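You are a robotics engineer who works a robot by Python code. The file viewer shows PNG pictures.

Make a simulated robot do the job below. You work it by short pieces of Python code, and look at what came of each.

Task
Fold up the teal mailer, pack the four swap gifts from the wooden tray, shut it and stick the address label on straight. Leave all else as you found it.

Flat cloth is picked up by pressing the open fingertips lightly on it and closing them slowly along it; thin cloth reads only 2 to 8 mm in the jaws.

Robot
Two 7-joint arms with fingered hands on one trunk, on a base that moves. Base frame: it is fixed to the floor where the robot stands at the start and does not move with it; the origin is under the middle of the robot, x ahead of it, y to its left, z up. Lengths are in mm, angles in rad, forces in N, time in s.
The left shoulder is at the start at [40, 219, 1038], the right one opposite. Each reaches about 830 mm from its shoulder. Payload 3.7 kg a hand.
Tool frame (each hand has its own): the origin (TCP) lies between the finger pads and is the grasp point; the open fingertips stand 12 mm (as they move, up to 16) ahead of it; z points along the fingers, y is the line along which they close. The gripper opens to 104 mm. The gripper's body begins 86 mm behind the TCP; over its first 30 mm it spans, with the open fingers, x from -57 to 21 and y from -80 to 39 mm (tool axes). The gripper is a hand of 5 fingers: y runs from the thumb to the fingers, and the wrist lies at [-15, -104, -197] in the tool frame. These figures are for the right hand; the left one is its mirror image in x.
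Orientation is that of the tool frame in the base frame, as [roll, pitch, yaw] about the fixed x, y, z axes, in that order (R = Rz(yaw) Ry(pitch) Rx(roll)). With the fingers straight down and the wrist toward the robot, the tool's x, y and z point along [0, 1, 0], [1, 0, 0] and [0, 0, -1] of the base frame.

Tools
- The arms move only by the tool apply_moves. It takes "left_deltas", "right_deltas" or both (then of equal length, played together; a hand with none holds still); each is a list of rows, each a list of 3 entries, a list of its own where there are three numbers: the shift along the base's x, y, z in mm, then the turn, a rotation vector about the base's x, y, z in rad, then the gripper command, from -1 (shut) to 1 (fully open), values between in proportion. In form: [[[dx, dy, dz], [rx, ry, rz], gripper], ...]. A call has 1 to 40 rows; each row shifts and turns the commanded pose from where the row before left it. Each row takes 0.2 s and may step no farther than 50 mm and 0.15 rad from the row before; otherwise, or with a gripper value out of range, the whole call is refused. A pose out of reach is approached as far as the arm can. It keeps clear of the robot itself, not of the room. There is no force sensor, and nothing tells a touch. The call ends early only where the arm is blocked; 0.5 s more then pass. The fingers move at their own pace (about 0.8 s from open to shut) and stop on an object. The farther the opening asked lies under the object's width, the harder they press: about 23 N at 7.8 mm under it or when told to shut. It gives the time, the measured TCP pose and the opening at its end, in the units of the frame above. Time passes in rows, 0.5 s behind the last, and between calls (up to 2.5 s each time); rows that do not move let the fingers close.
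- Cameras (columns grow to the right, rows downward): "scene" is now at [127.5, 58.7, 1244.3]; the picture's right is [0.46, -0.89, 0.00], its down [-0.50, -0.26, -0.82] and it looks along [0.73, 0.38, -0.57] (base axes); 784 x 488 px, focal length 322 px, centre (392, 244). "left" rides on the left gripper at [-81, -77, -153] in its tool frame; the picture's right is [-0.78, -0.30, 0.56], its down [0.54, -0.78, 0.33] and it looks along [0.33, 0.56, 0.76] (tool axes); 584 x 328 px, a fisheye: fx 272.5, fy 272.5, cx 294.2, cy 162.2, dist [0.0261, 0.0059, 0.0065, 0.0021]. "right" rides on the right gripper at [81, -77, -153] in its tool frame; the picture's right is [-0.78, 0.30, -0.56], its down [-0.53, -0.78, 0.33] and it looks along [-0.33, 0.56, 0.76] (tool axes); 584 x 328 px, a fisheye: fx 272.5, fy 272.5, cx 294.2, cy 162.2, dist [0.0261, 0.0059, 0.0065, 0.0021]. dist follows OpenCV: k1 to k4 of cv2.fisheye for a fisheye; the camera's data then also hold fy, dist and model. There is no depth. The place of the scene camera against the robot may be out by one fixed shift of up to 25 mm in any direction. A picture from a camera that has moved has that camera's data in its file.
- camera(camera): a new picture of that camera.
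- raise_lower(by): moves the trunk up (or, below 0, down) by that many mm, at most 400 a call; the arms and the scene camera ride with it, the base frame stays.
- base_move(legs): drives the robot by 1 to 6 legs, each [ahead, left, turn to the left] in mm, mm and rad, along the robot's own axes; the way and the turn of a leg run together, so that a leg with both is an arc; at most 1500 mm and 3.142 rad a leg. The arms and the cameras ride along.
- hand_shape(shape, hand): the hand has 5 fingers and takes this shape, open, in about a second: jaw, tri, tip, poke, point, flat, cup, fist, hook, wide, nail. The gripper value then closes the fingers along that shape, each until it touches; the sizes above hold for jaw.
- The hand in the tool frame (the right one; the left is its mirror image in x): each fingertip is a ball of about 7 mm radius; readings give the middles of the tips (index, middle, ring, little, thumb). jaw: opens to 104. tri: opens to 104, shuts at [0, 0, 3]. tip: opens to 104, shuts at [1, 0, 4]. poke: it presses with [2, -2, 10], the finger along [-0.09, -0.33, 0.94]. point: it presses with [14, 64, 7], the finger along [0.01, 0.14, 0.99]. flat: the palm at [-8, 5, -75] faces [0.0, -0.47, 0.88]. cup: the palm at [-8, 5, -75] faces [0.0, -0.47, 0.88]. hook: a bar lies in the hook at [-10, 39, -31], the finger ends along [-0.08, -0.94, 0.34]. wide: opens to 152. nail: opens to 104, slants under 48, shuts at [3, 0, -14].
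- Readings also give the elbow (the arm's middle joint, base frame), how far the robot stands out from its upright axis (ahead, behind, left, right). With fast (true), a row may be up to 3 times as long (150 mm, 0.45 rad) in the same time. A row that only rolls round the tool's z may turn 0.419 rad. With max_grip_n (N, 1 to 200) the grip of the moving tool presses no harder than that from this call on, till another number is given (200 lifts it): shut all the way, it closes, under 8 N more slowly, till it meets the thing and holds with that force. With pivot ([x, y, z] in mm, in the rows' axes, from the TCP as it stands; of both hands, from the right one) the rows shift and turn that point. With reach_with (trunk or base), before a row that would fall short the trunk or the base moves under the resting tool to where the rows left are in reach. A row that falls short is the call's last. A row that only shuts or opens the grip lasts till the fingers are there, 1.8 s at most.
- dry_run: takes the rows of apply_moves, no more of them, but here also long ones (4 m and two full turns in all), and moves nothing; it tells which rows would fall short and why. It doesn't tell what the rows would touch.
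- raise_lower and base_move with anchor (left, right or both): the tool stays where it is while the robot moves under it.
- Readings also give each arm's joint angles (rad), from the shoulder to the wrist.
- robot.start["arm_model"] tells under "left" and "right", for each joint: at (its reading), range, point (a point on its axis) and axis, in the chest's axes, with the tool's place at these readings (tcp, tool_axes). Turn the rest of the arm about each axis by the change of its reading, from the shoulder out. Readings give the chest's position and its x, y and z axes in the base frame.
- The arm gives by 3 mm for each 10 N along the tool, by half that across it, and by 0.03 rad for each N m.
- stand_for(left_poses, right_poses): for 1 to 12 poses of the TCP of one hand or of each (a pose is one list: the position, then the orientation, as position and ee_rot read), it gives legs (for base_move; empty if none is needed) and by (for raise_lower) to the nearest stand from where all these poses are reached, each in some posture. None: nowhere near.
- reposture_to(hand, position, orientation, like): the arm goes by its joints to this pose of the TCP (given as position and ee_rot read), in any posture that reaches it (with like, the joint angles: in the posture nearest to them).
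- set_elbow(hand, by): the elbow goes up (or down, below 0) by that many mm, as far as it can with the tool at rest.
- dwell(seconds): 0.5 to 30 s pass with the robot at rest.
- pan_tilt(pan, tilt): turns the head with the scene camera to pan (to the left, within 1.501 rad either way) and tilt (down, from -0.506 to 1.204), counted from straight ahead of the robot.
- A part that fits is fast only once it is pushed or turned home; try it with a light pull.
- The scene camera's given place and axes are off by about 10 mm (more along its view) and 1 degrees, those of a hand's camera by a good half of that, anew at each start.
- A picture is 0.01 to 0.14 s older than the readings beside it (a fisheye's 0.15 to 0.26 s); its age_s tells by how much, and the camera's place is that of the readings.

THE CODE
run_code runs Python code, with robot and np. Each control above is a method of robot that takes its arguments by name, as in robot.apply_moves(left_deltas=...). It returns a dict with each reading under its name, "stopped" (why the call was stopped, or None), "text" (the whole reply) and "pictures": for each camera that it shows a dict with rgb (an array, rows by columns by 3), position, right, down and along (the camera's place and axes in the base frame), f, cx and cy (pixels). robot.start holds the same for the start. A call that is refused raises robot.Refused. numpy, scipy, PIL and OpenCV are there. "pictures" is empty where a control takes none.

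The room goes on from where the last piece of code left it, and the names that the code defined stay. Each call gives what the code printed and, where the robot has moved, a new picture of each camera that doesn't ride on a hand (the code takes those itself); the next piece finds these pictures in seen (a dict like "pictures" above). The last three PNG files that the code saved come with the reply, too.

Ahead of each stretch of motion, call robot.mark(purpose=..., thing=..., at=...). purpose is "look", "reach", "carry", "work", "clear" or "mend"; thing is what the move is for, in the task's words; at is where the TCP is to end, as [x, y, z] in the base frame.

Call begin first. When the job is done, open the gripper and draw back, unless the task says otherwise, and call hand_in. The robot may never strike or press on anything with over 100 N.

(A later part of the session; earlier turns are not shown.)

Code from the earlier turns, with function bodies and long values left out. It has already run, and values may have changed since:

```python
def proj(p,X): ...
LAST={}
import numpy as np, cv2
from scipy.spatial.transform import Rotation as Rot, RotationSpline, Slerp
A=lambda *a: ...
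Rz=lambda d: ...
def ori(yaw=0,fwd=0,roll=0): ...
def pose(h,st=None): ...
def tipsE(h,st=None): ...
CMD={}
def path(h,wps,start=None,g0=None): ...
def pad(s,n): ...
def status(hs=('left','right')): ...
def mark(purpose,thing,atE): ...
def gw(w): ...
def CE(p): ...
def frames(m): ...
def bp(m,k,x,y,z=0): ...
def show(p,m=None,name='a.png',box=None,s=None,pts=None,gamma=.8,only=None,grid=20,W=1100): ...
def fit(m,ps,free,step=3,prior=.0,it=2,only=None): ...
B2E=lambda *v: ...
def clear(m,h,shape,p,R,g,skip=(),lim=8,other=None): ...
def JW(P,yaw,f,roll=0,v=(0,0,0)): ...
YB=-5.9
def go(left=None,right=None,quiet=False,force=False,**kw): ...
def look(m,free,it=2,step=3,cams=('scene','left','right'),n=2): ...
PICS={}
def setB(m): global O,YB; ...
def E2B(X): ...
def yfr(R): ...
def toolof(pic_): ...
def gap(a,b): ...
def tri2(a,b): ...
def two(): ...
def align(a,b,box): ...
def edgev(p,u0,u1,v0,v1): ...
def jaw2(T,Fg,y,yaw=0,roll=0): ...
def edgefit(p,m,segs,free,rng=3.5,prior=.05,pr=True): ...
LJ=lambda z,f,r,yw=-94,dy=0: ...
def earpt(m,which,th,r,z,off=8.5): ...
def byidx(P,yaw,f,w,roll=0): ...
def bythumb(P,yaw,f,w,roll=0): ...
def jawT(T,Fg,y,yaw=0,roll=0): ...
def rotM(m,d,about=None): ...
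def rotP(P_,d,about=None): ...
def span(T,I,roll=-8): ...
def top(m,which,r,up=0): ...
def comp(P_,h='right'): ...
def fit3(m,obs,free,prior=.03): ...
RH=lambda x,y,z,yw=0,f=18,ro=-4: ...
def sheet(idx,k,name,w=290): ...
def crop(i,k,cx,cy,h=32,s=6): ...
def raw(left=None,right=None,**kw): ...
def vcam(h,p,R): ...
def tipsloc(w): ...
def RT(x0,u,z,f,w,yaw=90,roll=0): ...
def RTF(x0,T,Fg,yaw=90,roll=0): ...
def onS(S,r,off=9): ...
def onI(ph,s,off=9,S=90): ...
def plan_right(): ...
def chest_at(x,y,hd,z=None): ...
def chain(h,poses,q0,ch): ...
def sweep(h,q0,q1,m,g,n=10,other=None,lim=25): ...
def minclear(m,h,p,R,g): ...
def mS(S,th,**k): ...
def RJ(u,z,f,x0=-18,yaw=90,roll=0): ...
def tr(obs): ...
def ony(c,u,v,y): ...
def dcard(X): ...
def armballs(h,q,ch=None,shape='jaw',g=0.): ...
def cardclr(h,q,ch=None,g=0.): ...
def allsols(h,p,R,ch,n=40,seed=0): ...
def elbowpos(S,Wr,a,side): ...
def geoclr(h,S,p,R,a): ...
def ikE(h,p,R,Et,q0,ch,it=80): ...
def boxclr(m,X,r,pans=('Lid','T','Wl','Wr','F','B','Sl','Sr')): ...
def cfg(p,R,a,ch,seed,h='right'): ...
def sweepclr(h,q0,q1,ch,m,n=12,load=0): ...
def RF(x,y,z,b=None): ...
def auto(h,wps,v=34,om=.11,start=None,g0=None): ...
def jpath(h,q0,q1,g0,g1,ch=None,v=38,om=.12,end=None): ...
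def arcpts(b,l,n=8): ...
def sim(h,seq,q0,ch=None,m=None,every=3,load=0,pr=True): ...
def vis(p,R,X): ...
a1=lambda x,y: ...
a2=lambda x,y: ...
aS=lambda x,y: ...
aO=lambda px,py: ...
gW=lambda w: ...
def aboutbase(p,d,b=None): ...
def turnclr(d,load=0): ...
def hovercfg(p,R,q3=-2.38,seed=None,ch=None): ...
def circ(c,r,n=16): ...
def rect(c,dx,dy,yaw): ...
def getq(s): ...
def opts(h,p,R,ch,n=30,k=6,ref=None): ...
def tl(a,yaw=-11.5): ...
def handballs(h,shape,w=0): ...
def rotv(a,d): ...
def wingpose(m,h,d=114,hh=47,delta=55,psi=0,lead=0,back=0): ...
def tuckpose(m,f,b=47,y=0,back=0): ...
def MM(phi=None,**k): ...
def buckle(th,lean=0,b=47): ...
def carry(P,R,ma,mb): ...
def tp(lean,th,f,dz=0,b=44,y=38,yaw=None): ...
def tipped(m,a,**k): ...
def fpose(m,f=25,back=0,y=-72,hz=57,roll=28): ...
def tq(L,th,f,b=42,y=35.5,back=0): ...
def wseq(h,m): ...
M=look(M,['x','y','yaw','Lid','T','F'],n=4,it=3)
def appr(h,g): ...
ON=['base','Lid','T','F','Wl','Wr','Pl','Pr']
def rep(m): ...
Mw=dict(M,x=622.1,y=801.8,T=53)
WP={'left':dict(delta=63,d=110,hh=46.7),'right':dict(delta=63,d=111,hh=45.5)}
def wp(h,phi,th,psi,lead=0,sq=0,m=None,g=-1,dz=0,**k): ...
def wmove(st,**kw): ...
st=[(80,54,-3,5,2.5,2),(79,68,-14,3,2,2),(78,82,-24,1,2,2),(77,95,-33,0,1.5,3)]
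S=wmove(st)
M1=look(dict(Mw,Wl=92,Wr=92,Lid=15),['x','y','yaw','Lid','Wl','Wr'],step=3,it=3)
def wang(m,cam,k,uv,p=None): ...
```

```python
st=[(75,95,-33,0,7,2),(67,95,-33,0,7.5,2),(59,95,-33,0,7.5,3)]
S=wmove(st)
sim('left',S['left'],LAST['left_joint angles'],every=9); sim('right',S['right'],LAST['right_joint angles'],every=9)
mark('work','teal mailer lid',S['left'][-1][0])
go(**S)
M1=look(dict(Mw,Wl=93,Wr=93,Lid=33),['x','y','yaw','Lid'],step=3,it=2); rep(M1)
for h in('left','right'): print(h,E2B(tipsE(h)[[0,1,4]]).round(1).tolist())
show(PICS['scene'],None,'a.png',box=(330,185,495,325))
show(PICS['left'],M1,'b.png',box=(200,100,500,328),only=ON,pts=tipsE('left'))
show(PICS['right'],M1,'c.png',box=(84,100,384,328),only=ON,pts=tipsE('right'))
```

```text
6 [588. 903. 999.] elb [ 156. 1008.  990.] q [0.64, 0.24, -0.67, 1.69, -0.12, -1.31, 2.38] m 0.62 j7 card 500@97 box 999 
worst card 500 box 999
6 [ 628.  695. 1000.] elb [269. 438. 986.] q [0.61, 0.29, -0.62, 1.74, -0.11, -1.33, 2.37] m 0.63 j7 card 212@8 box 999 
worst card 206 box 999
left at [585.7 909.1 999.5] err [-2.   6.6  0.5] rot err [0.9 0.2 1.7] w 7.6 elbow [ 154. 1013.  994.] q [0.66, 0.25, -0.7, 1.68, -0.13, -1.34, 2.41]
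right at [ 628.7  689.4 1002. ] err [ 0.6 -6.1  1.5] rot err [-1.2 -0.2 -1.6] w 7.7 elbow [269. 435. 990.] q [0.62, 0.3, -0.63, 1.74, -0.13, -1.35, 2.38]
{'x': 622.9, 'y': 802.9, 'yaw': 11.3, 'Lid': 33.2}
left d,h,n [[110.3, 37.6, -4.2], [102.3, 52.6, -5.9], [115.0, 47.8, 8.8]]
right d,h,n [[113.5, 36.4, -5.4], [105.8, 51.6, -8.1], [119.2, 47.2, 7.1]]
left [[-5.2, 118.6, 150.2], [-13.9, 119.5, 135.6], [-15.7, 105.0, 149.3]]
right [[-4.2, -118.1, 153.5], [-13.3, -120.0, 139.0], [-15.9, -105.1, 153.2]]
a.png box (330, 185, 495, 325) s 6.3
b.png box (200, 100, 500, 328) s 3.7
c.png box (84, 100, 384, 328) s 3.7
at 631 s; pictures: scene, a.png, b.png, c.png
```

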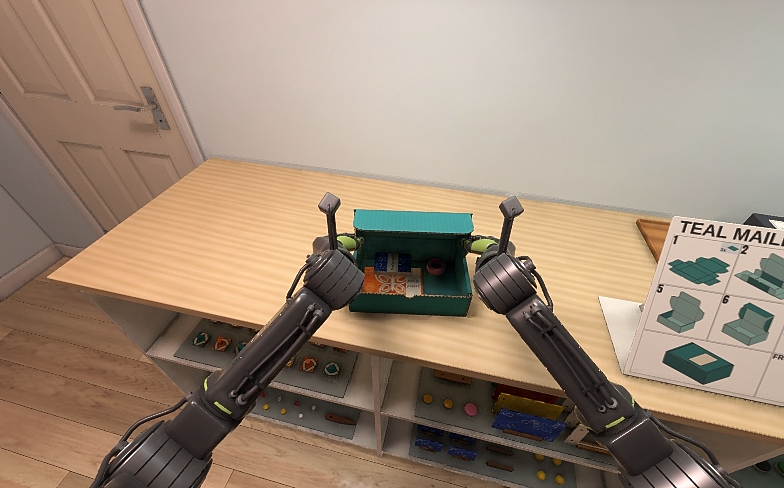

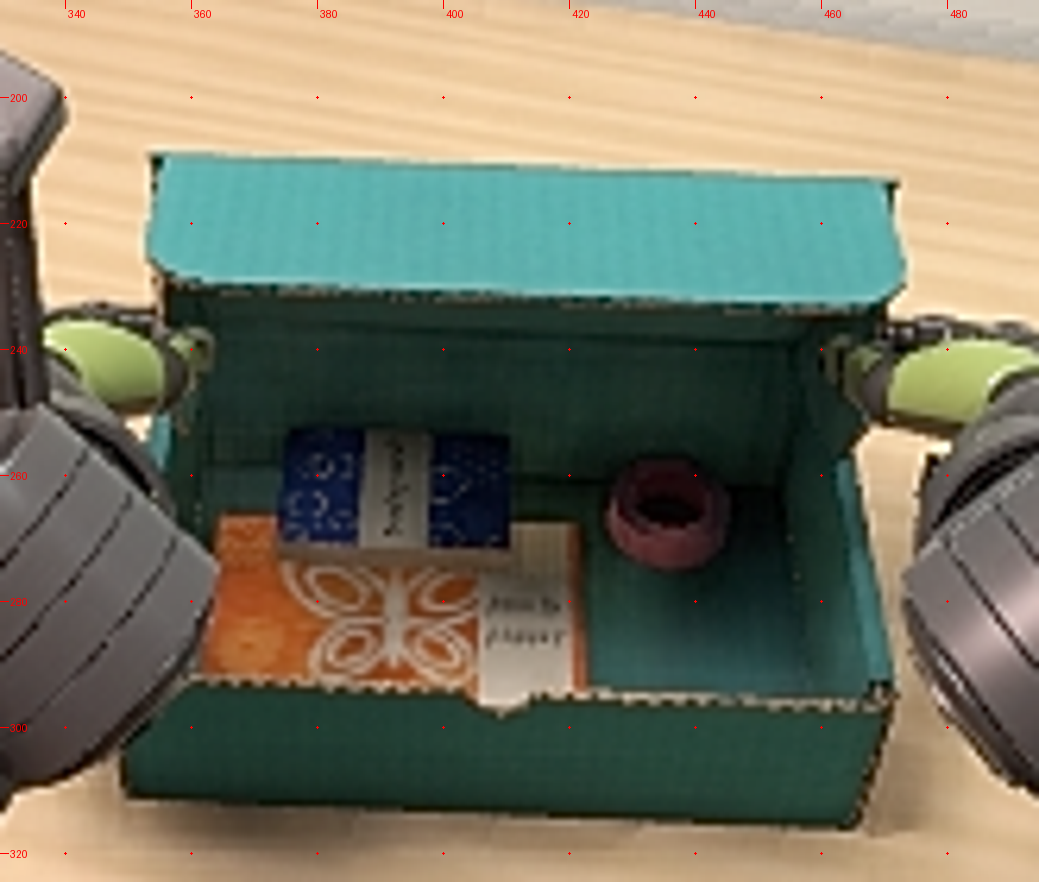

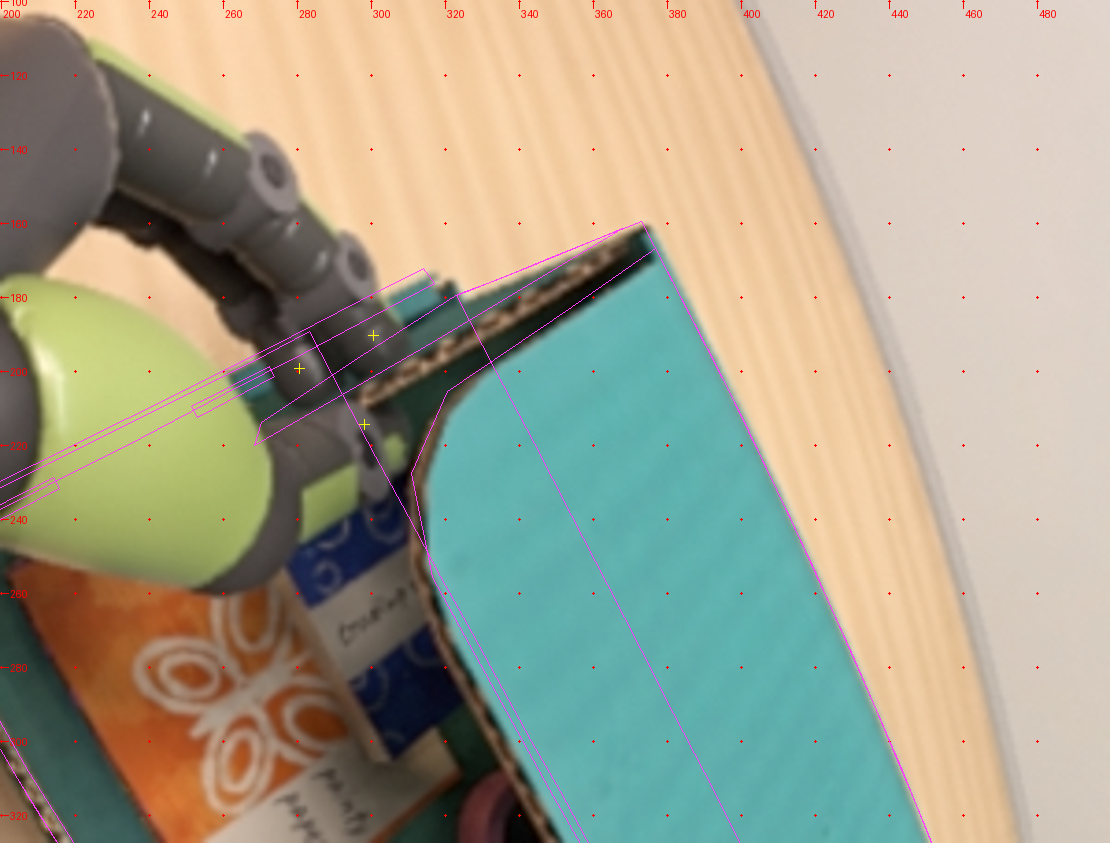

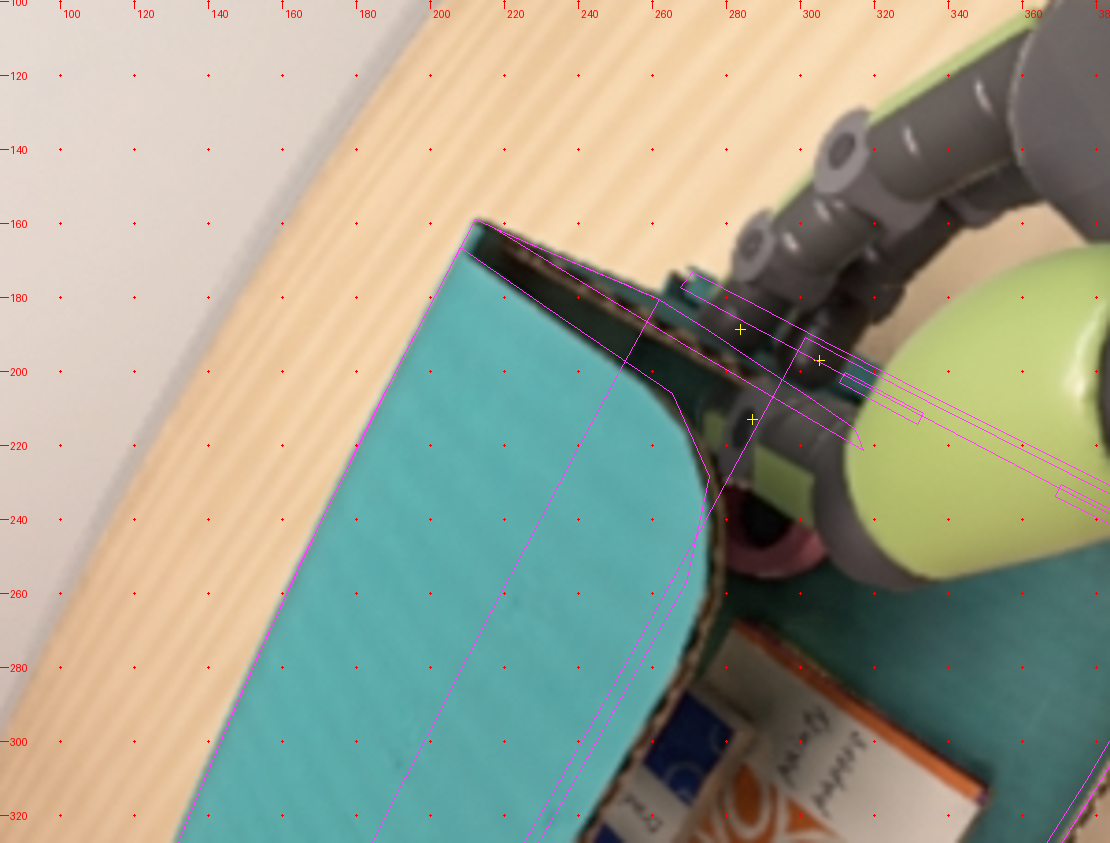

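```python
S={h:auto(h,[wp(h,51,95,-33,0,7,delta=65)+(2,),wp(h,43,95,-33,0,6.5,delta=68)+(3,)]) for h in('left','right')}
print(clear(dict(Mw,Lid=49,Wl=94,Wr=94),'left','tri',S['left'][-1][0]+Rz(YB)@A(0,6,0),*S['left'][-1][1:],skip=['Wl'],lim=12))
sim('left',S['left'],LAST['left_joint angles'],every=9); sim('right',S['right'],LAST['right_joint angles'],every=9)
mark('work','teal mailer lid',S['left'][-1][0])
go(**S)
M1=look(dict(Mw,Wl=93,Wr=93,Lid=48),['x','y','yaw','Lid','T'],step=3,it=2); rep(M1)
for h in('left','right'): print(h,E2B(tipsE(h)[[0,1,4]]).round(1).tolist())
show(PICS['scene'],M1,'a.png',box=(320,160,505,325),only=['Lid','T','F'])
show(PICS['left'],M1,'b.png',box=(200,60,540,328),only=ON,pts=tipsE('left'))
show(PICS['right'],M1,'c.png',box=(44,60,384,328),only=ON,pts=tipsE('right'))
```

```text
['eFl-little 12', 'Sl-little 8', 'Pl-little 8', 'Il-little 11']
4 [572. 901. 969.] elb [ 112. 1015.  969.] q [0.5, 0.3, -0.74, 1.69, -0.38, -1.07, 2.6] m 0.41 j7 card 494@97 box 999 
worst card 494 box 999
4 [612. 691. 971.] elb [228. 417. 963.] q [0.45, 0.33, -0.67, 1.74, -0.38, -1.08, 2.57] m 0.43 j7 card 223@11 box 999 
worst card 217 box 999
left at [569.8 906.4 970.4] err [-2.1  5.8  1.2] rot err [ 0.6 -0.3  1.9] w 7.4 elbow [ 110. 1013.  969.] q [0.5, 0.29, -0.74, 1.7, -0.41, -1.1, 2.61]
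right at [613.  685.8 973.1] err [ 0.6 -5.6  2.4] rot err [-0.5 -0.4 -1.6] w 7.7 elbow [226. 419. 962.] q [0.45, 0.33, -0.67, 1.75, -0.4, -1.11, 2.58]
{'x': 621.0, 'y': 802.4, 'yaw': 11.2, 'Lid': 47.7, 'T': 55.9}
left d,h,n [[108.0, 38.7, -4.7], [100.8, 54.0, -6.3], [113.3, 49.3, 7.7]]
right d,h,n [[110.8, 36.4, -5.7], [101.5, 53.2, -8.6], [117.2, 48.0, 7.7]]
left [[-21.9, 118.9, 123.1], [-27.6, 119.7, 107.0], [-32.6, 105.8, 119.6]]
right [[-21.1, -118.6, 126.5], [-26.3, -120.6, 107.9], [-33.4, -104.7, 123.2]]
a.png box (320, 160, 505, 325) s 5.3
b.png box (200, 60, 540, 328) s 3.2
c.png box (44, 60, 384, 328) s 3.2
at 633 s; pictures: scene, a.png, b.png, c.png
```

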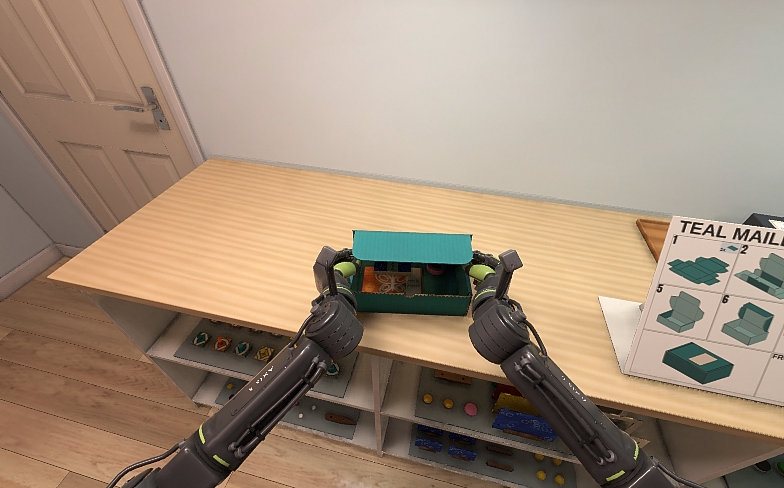

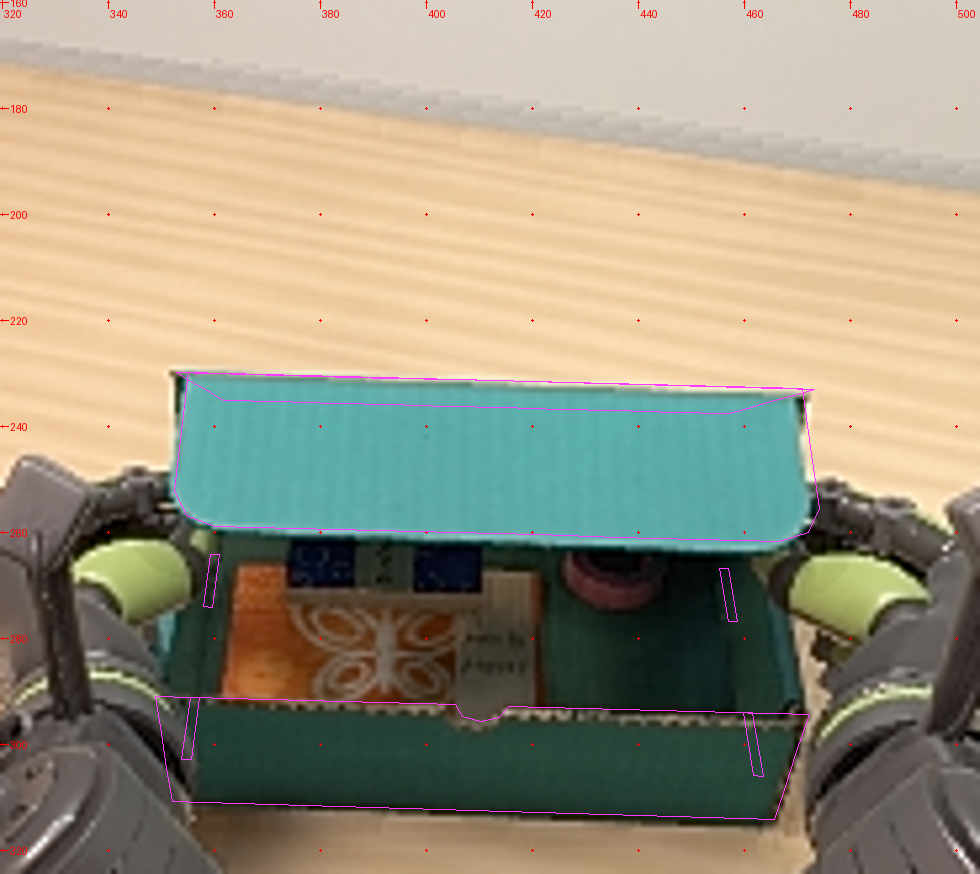

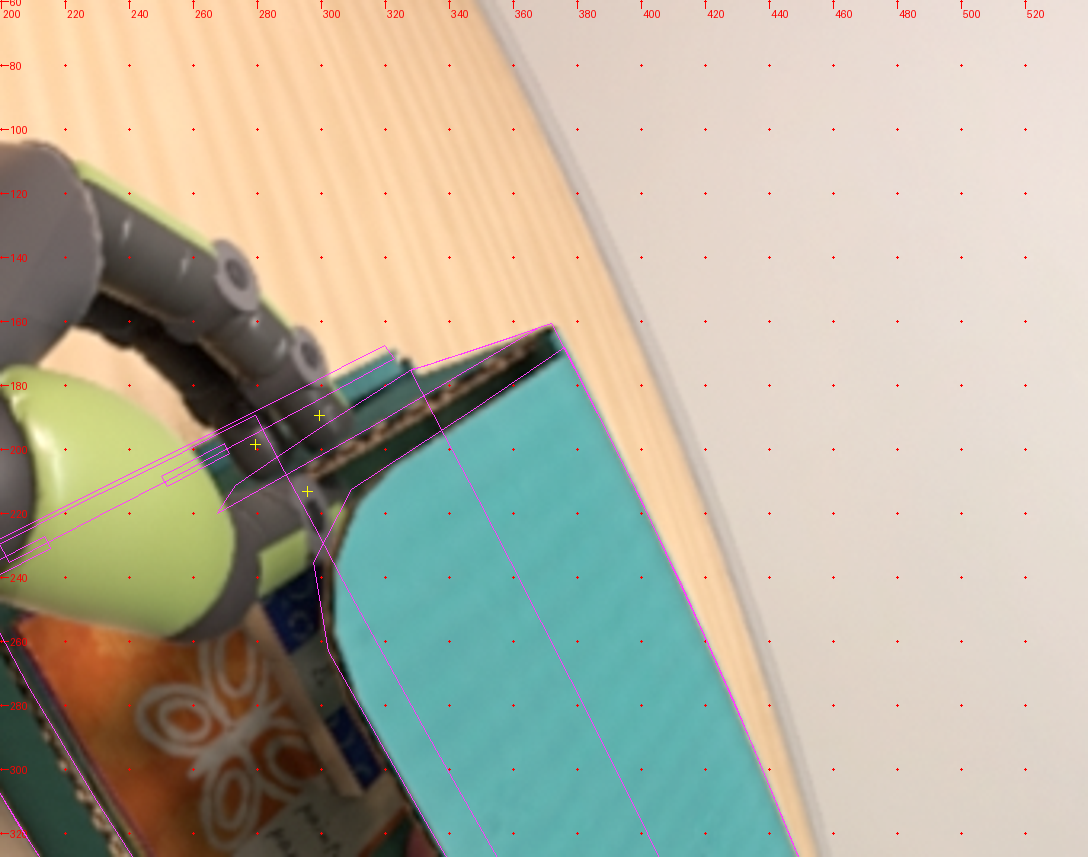

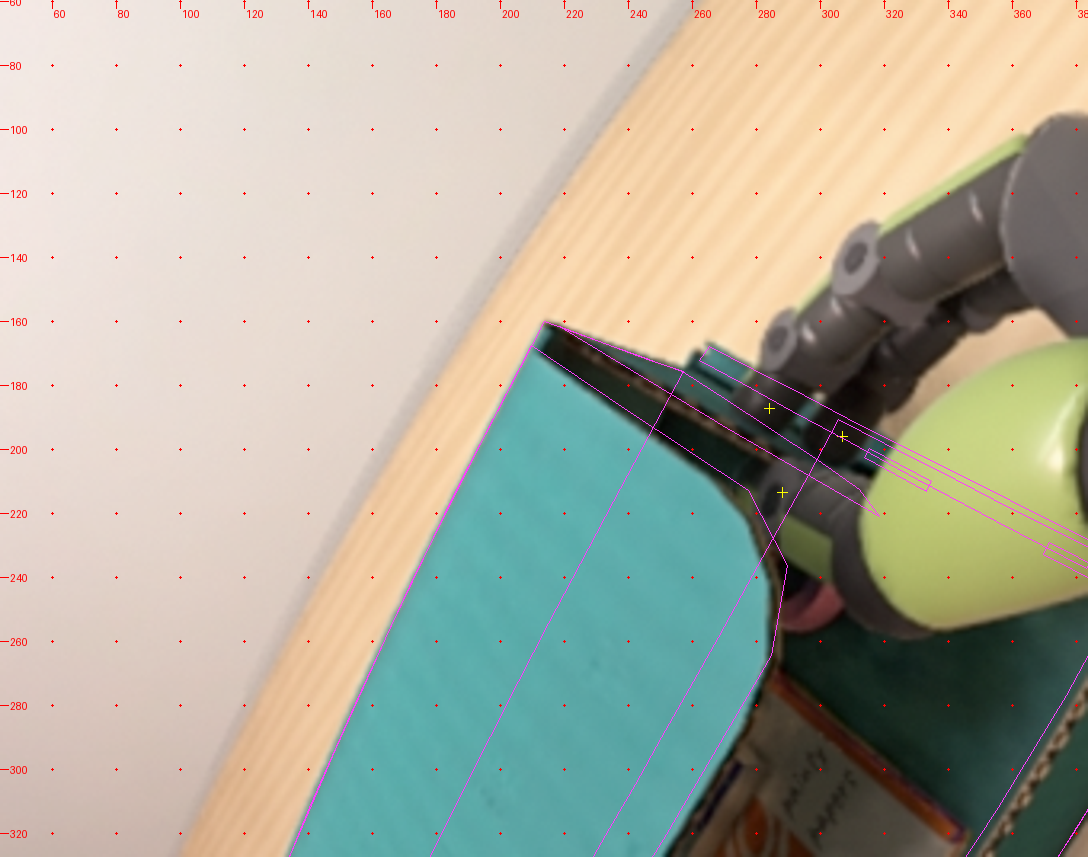

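```python
M=dict(M1,Wl=88,Wr=88,T=55); setB(M)
def corner(phi,T,a=34,b=41,y=12,m=None,roll=0,inw=0,up=0):
    "fingers on the lid's top, thumb on the flap's outer face; returns TCP, R, grip"
    m=dict(m or M); m.update(Lid=180-m['B']-phi,T=T)
    F_=bp(m,'Lid',316.5-a,y,-8.5); Th=bp(m,'T',316.5+b,y,-8.5); v=Rz(-m['yaw'])@(F_-Th)
    f=np.degrees(np.arctan2(v[2],v[0])); Q=ori(m['yaw'],f,roll); w=np.linalg.norm(v)-15-inw
    return ((F_+Th)/2-Q[:,2]*(3.5+up),Q,gw(w))
for phi,T in((44,55),(41,70),(37,85),(33,97),(29,103),(24,103),(19,103)):
    c_=corner(phi,T); mm=dict(M,Lid=92-phi,T=T)
    print(phi,T,E2B(c_[0]).round(0),yfr(c_[1]).round(0),round((c_[2]+1)*52),'tip',E2B(bp(mm,'T',382,0,-2)).round(0),clear(mm,'left','tri',*c_,lim=10))
c0=corner(44.3,55,up=22,inw=-6)
pl0,Rl0=CMD['left']; pr0,Rr0=CMD['right']
rl=B2E(*(E2B(pose('left')[0])+A(0,4.5,0))); rr=B2E(*(E2B(pose('right')[0])+A(0,-4.5,0)))
SLl=Slerp([0,1],Rot.from_matrix([Rl0,c0[1]]))
sl=[((pl0+rl)/2,Rl0,-1.),(rl,Rl0,-1.),(rl,Rl0,gw(14)),(rl+Rz(YB)@A(-3,0,0),Rl0,gw(26))]
sl+=auto('left',[(rl+Rz(YB)@A(-48,4,8),Rl0,gw(28),2),(B2E(-105,150,170),SLl(.25).as_matrix(),gw(36)),(B2E(-88,120,228),SLl(.6).as_matrix(),gw(52)),(B2E(-50,45,226),SLl(.92).as_matrix(),gw(66)),(c0[0],c0[1],c0[2],2)],start=sl[-1][:2],g0=gw(26),v=36,om=.135)
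sr=pad([((pr0+rr)/2,Rr0,-1.),(rr,Rr0,-1.)],len(sl))
for a_ in sl: print(E2B(a_[0]).round(0),clear(M,'left','tri',*a_,lim=10,other=('right','tri',rr,Rr0,-1)))
q=sim('left',sl,LAST['left_joint angles'],every=3)[0]
sim('left',auto('left',[corner(*k) for k in((44,55),(37,85),(29,103),(19,103))],start=c0[:2],g0=c0[2]),q,every=3);
```

```text
44 55 [-36.  12. 181.] [ -0. -14.  -0.] 59 tip [-95.  -0. 176.] ['Lid-middle -1', 'T-thumb 0']
41 70 [-40.  12. 169.] [ 0. -3. -0.] 56 tip [-94.  -0. 150.] ['Lid-middle -1', 'T-thumb 0']
37 85 [-45.  12. 156.] [-0. 10.  0.] 52 tip [-89.   0. 124.] ['Lid-middle -1', 'T-thumb 0']
33 97 [-47.  12. 143.] [-0. 20. -0.] 48 tip [-80.   0. 104.] ['Lid-middle -1', 'T-thumb 0']
29 103 [-50.  12. 133.] [-0. 28.  0.] 45 tip [-75.   0.  90.] ['Lid-index -1', 'T-thumb 0']
24 103 [-54.  12. 121.] [ 0. 33. -0.] 45 tip [-76.  -0.  76.] ['Lid-middle -1', 'T-thumb 0']
19 103 [-58.  12. 109.] [ 0. 38. -0.] 45 tip [-76.   0.  62.] ['F-thumb 7', 'Lid-middle -1', 'T-thumb 0']
[-30. 111. 118.] ['Wl-index -7', 'Sl-little 8', 'Pl-little 7']
[-30. 116. 118.] ['Wl-middle -6']
[-30. 116. 118.] ['Wl-middle 0']
[-33. 116. 118.] ['Wl-middle 5']
[-59. 118. 121.] ['Wl-middle 8']
[-78. 120. 126.] []
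[-89. 126. 134.] []
[-98. 136. 145.] []
[-103.  146.  158.] []
[-105.  150.  170.] []
[-104.  148.  183.] []
[-101.  144.  198.] []
[-97. 137. 213.] []
[-93. 129. 224.] []
[-88. 120. 228.] []
[-82. 109. 228.] []
[-76.  95. 228.] []
[-68.  79. 227.] []
[-59.  62. 227.] []
[-50.  45. 226.] []
[-40.  29. 218.] []
[-30.  12. 203.] []
2 [569. 911. 970.] elb [ 109. 1024.  969.] q [0.49, 0.32, -0.73, 1.71, -0.36, -1.07, 2.59] m 0.41 j7 card 504@97 box 999 
5 [521. 905. 978.] elb [  77. 1035.  960.] q [0.39, 0.38, -0.73, 1.91, -0.38, -1.16, 2.59] m 0.42 j7 card 511@70 box 999 
8 [ 492.  925. 1010.] elb [  77. 1105. 1008.] q [0.52, 0.62, -0.72, 2.09, 0.04, -1.25, 2.25] m 0.42 j4 card 535@70 box 999 
11 [ 494.  924. 1050.] elb [ 121. 1132. 1065.] q [0.8, 0.69, -0.76, 2.06, 0.47, -1.37, 1.88] m 0.46 j4 card 538@70 box 999 
14 [ 511.  903. 1080.] elb [ 182. 1115. 1117.] q [1.09, 0.59, -0.85, 1.84, 0.75, -1.52, 1.5] m 0.49 j6 card 522@70 box 999 
17 [ 539.  866. 1079.] elb [ 237. 1066. 1156.] q [1.28, 0.38, -0.97, 1.52, 0.86, -1.6, 1.18] m 0.41 j6 card 461@98 box 999 
20 [ 576.  823. 1070.] elb [ 279.  986. 1196.] q [1.43, 0.11, -1.09, 1.06, 0.91, -1.59, 0.85] m 0.42 j6 card 382@98 box 999 
21 [ 590.  808. 1055.] elb [ 287.  953. 1204.] q [1.46, 0.0, -1.12, 0.87, 0.91, -1.54, 0.74] m 0.40 j2 card 354@98 box 999 
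worst card 354 box 999
2 [ 579.  806. 1018.] elb [ 270.  997. 1160.] q [1.32, 0.15, -1.2, 1.26, 0.72, -1.46, 0.98] m 0.55 j6 card 347@98 box 999 
5 [ 573.  805. 1001.] elb [ 249. 1026. 1128.] q [1.22, 0.25, -1.32, 1.55, 0.37, -1.37, 1.23] m 0.63 j6 card 346@98 box 999 
8 [567. 804. 974.] elb [ 227. 1035. 1091.] q [1.09, 0.3, -1.45, 1.65, -0.09, -1.33, 1.47] m 0.68 j6 card 338@98 box 999 
9 [562. 803. 961.] elb [ 219. 1035. 1077.] q [1.05, 0.3, -1.5, 1.65, -0.24, -1.32, 1.55] m 0.69 j6 card 334@98 box 999 
worst card 334 box 999
at 633 s; pictures: none, as the robot has not moved
```

```python
mark('reach','teal mailer lid and tuck flap',c0[0])
go(left=sl,right=sr)
M1=look(M,['x','y','yaw','Lid','T'],step=3,it=2)
show(PICS['scene'],M1,'a.png',box=(320,160,505,325),only=['Lid','T','F'])
show(PICS['left'],M1,'b.png',box=(150,20,584,328),only=ON,pts=tipsE('left'))
show(PICS['right'],M1,'c.png',box=(0,20,384,328),only=ON,pts=np.vstack([tipsE('right'),tipsE('left')]))
```

```text
left at [ 591.1  810.1 1054. ] err [ 1.4  1.7 -1.1] rot err [ 0.   0.2 -0.1] w 66.7 elbow [ 282.  953. 1204.] q [1.45, -0.0, -1.09, 0.87, 0.88, -1.56, 0.73]
right at [613.1 680.4 972.5] err [-0.7 -1.  -0.6] rot err [-0.2  0.1 -0.2] w 5.0 elbow [228. 407. 964.] q [0.44, 0.36, -0.65, 1.77, -0.35, -1.09, 2.56]
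{'x': 594.2, 'y': 800.1, 'yaw': 22.1, 'Lid': 46.9, 'T': 54.7}
a.png box (320, 160, 505, 325) s 5.3
b.png box (150, 20, 584, 328) s 2.5
c.png box (0, 20, 384, 328) s 2.9
at 639 s; pictures: scene, a.png, b.png, c.png
```

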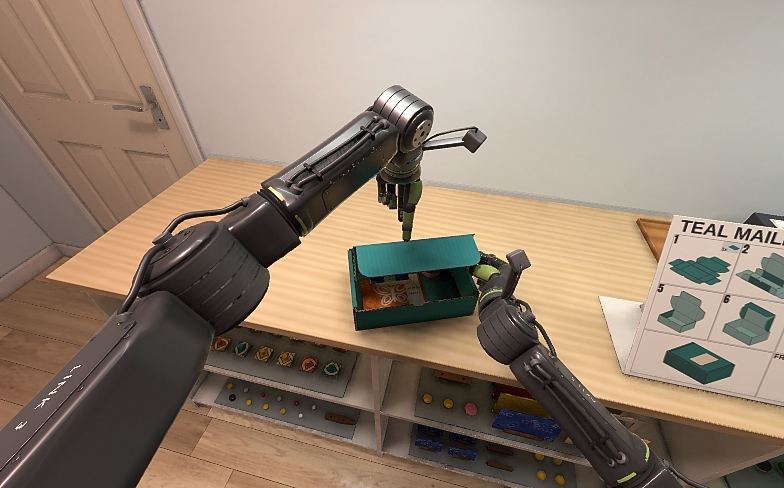

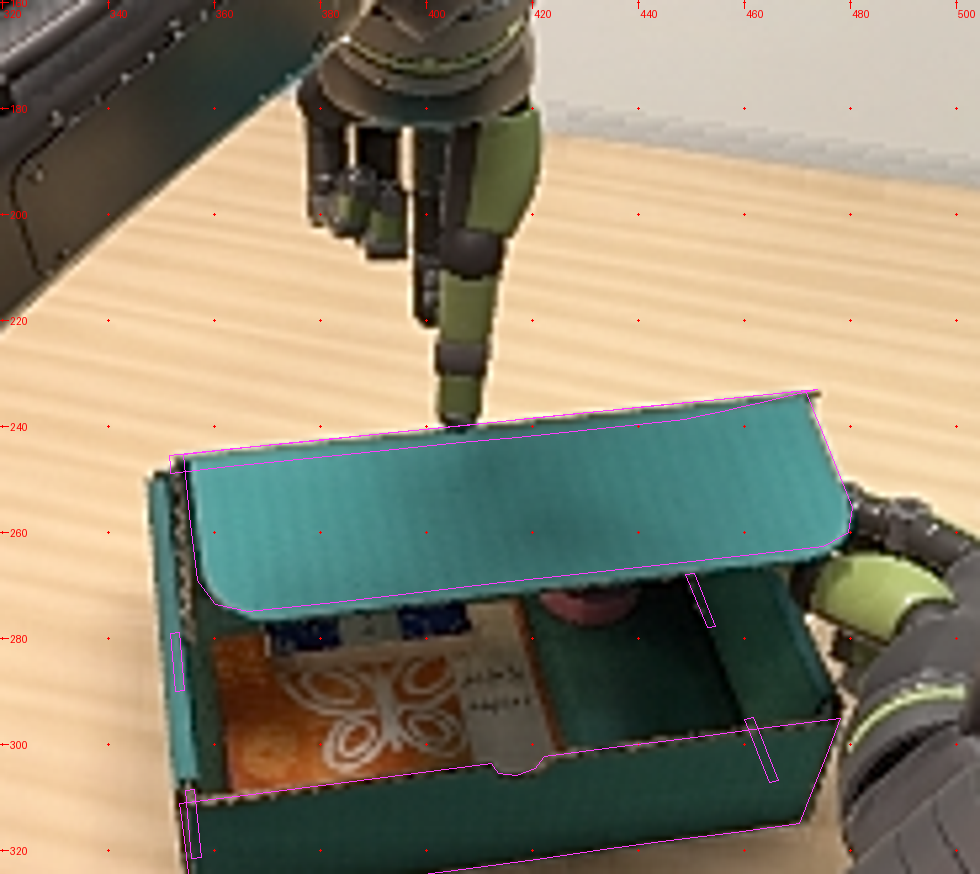

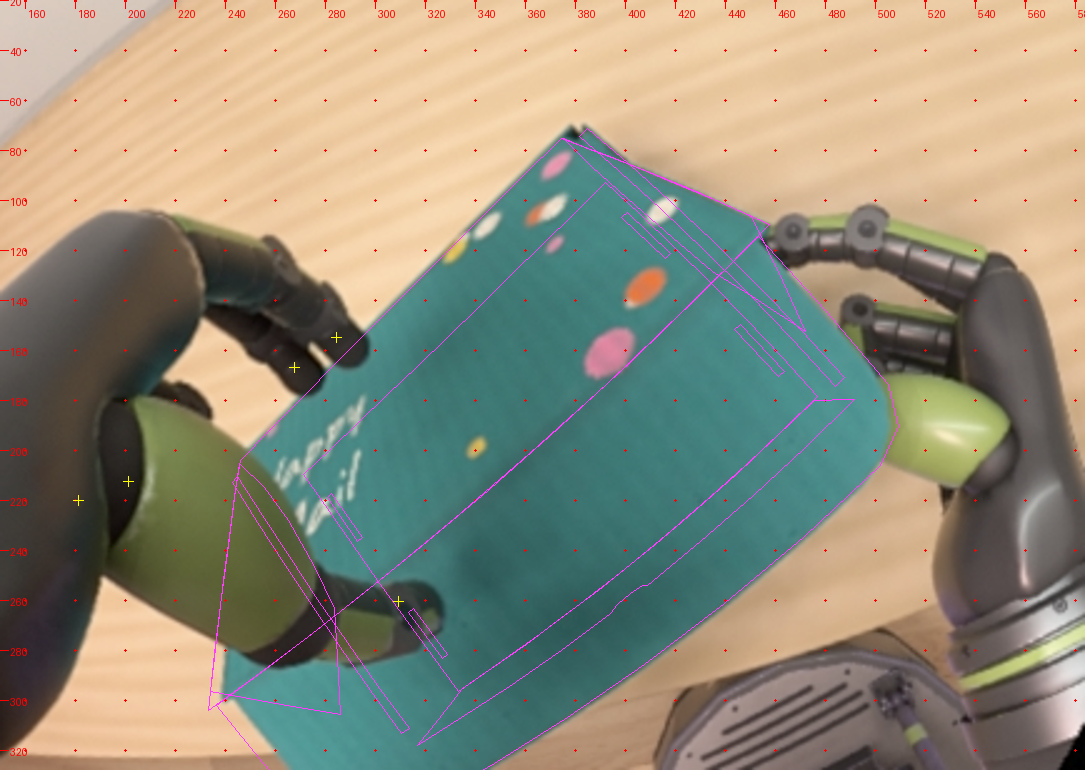

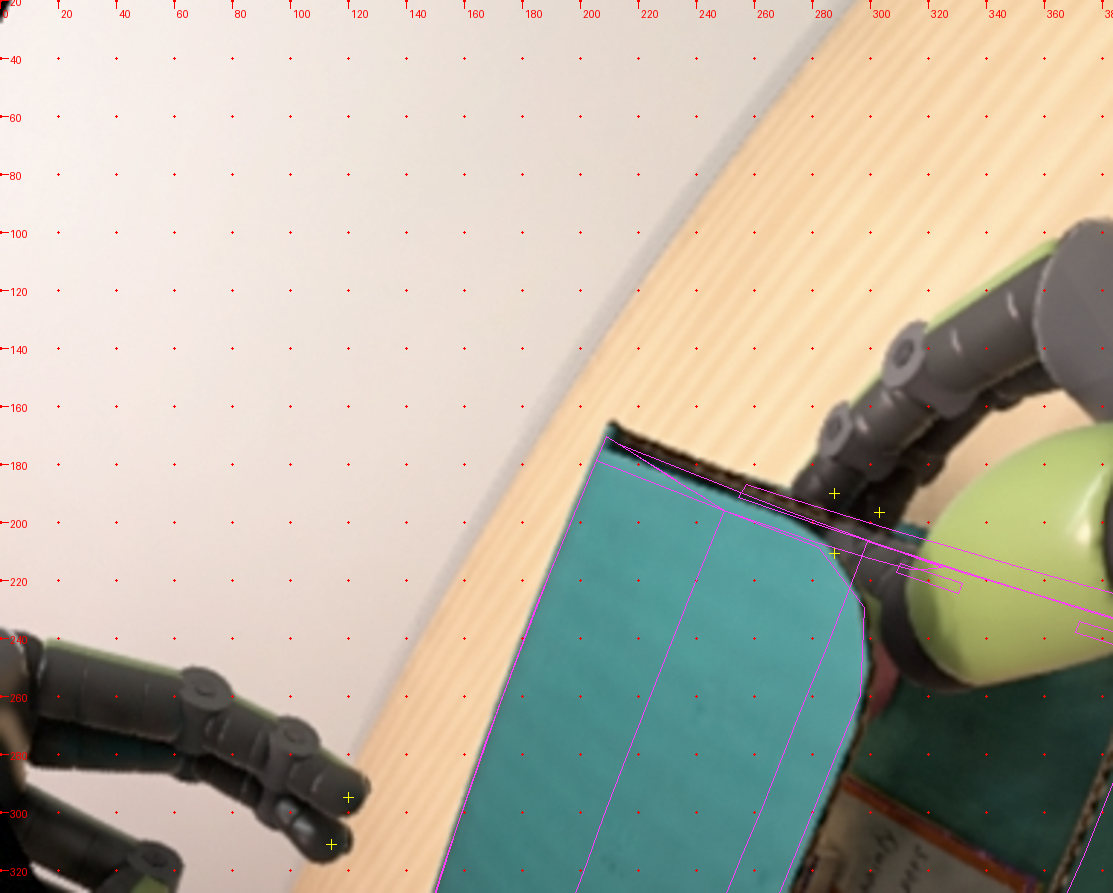

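```python
import inspect
M=dict(M1); setB(M)
print(M)
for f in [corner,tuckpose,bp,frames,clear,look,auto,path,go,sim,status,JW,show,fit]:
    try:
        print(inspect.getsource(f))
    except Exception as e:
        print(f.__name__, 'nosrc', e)
status()
```

```text
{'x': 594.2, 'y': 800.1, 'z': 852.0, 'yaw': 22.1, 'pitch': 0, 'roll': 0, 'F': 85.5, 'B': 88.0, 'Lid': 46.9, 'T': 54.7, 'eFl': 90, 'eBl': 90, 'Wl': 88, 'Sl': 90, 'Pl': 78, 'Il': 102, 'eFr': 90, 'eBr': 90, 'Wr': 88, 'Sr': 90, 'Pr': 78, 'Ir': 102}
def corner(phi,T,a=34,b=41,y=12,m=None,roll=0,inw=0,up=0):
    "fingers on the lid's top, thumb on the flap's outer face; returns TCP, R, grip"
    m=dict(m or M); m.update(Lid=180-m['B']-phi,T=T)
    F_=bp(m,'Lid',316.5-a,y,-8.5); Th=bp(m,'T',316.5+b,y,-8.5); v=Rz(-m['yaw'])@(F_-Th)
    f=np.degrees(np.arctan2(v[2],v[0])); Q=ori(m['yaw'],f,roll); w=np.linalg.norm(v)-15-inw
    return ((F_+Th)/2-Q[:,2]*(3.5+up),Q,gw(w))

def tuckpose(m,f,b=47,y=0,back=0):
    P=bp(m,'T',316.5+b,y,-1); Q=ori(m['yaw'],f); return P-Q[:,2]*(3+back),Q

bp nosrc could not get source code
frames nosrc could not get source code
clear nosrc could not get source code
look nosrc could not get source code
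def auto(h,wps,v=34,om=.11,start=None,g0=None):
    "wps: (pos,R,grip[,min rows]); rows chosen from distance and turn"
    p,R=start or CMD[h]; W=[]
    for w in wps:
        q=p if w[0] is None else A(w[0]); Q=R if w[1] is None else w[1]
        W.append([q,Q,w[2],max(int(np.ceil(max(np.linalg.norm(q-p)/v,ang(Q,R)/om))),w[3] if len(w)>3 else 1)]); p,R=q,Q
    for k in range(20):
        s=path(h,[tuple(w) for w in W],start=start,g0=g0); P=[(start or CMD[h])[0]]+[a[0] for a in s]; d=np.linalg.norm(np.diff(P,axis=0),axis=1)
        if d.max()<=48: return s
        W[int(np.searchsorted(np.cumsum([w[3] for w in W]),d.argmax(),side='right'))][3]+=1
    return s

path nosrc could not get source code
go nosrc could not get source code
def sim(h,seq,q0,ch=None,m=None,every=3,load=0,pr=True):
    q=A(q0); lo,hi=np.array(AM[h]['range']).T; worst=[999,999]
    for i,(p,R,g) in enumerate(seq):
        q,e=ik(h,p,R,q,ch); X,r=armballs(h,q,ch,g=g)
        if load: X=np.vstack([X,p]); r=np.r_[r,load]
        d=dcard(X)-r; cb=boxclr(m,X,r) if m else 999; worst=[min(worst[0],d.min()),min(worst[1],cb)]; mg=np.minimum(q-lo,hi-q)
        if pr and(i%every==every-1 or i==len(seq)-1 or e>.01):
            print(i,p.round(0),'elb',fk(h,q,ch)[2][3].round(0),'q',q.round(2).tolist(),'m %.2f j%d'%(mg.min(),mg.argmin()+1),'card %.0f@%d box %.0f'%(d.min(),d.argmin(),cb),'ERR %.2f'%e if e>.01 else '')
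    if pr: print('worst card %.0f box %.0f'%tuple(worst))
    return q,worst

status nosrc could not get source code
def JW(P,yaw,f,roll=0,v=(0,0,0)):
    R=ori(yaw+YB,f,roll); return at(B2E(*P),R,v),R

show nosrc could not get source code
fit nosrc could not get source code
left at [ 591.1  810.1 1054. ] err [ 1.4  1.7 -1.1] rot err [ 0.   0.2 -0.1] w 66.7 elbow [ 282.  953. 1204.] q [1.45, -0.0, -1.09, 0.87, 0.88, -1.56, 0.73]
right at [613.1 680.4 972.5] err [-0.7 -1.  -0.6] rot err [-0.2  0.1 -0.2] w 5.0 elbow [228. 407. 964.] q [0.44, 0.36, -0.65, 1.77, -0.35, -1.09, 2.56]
at 639 s; pictures: none, as the robot has not moved
```

```python
import glob
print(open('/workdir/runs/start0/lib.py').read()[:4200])
look(M,None)
show(PICS['scene'],M,'a.png',only=['base','F','B','Lid','T','Sl','Sr','Wl','Wr'])
show(PICS['left'],None,'b.png'); show(PICS['right'],None,'c.png')
```

```text
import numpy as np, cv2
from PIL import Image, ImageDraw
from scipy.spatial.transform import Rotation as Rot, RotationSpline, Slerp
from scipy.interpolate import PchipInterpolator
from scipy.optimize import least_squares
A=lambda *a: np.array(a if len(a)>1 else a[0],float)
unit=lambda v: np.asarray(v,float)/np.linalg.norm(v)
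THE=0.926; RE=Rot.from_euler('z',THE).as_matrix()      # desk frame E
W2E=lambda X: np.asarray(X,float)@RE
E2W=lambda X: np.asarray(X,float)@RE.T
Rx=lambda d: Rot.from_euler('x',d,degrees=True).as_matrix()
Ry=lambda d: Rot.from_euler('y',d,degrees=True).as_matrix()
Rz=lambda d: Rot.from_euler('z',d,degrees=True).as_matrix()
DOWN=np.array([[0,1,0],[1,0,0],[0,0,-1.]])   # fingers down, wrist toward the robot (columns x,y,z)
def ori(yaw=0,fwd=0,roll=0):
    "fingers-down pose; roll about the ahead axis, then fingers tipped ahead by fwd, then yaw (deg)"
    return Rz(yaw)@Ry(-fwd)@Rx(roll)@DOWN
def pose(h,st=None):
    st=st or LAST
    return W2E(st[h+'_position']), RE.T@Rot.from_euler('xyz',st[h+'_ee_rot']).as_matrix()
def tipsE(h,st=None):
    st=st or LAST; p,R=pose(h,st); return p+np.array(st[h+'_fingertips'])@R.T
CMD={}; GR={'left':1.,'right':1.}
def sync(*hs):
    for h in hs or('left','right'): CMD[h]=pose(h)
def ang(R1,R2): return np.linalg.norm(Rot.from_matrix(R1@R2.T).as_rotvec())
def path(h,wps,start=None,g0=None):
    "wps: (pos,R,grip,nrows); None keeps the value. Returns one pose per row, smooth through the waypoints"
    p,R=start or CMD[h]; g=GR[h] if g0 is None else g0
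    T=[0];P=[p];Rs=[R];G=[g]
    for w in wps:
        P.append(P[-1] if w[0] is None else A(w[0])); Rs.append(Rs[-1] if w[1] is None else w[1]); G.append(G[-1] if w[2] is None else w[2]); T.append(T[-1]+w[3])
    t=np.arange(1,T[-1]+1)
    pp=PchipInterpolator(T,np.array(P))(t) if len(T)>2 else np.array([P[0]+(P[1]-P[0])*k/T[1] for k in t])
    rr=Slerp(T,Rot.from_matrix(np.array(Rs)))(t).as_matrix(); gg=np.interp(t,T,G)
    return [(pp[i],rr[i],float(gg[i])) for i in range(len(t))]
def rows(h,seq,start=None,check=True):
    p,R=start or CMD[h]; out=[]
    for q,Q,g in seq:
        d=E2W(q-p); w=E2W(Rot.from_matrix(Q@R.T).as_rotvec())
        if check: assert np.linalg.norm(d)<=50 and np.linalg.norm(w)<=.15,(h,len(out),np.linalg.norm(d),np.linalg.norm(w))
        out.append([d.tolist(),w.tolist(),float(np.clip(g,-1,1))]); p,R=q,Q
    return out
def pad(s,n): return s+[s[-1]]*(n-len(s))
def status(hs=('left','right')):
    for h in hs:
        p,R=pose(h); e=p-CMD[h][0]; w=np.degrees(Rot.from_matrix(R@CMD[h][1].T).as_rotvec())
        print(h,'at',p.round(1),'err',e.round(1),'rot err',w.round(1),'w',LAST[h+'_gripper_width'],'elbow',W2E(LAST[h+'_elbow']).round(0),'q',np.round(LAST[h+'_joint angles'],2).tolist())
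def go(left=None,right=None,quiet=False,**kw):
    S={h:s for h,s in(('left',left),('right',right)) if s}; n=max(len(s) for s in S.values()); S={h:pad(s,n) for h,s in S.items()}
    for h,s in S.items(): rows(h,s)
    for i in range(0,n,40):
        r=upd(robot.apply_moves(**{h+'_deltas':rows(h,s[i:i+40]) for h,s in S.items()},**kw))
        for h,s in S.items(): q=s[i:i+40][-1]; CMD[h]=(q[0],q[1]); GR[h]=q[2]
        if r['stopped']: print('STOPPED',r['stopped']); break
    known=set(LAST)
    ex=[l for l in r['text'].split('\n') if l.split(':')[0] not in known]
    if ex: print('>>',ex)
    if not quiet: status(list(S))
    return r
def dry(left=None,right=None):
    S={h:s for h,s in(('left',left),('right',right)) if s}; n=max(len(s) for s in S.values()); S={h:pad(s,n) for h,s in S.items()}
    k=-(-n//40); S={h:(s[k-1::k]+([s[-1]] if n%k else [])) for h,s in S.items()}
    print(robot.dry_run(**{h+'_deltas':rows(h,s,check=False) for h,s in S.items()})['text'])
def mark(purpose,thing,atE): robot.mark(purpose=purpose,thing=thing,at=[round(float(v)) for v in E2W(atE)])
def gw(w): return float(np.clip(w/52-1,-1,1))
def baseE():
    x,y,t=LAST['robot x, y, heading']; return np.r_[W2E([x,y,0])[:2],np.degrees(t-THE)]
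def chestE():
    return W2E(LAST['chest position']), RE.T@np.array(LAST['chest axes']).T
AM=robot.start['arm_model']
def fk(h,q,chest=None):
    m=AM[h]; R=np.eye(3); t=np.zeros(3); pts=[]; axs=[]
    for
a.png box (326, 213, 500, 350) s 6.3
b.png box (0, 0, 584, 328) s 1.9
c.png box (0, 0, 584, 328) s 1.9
at 639 s; pictures: a.png, b.png, c.png
```

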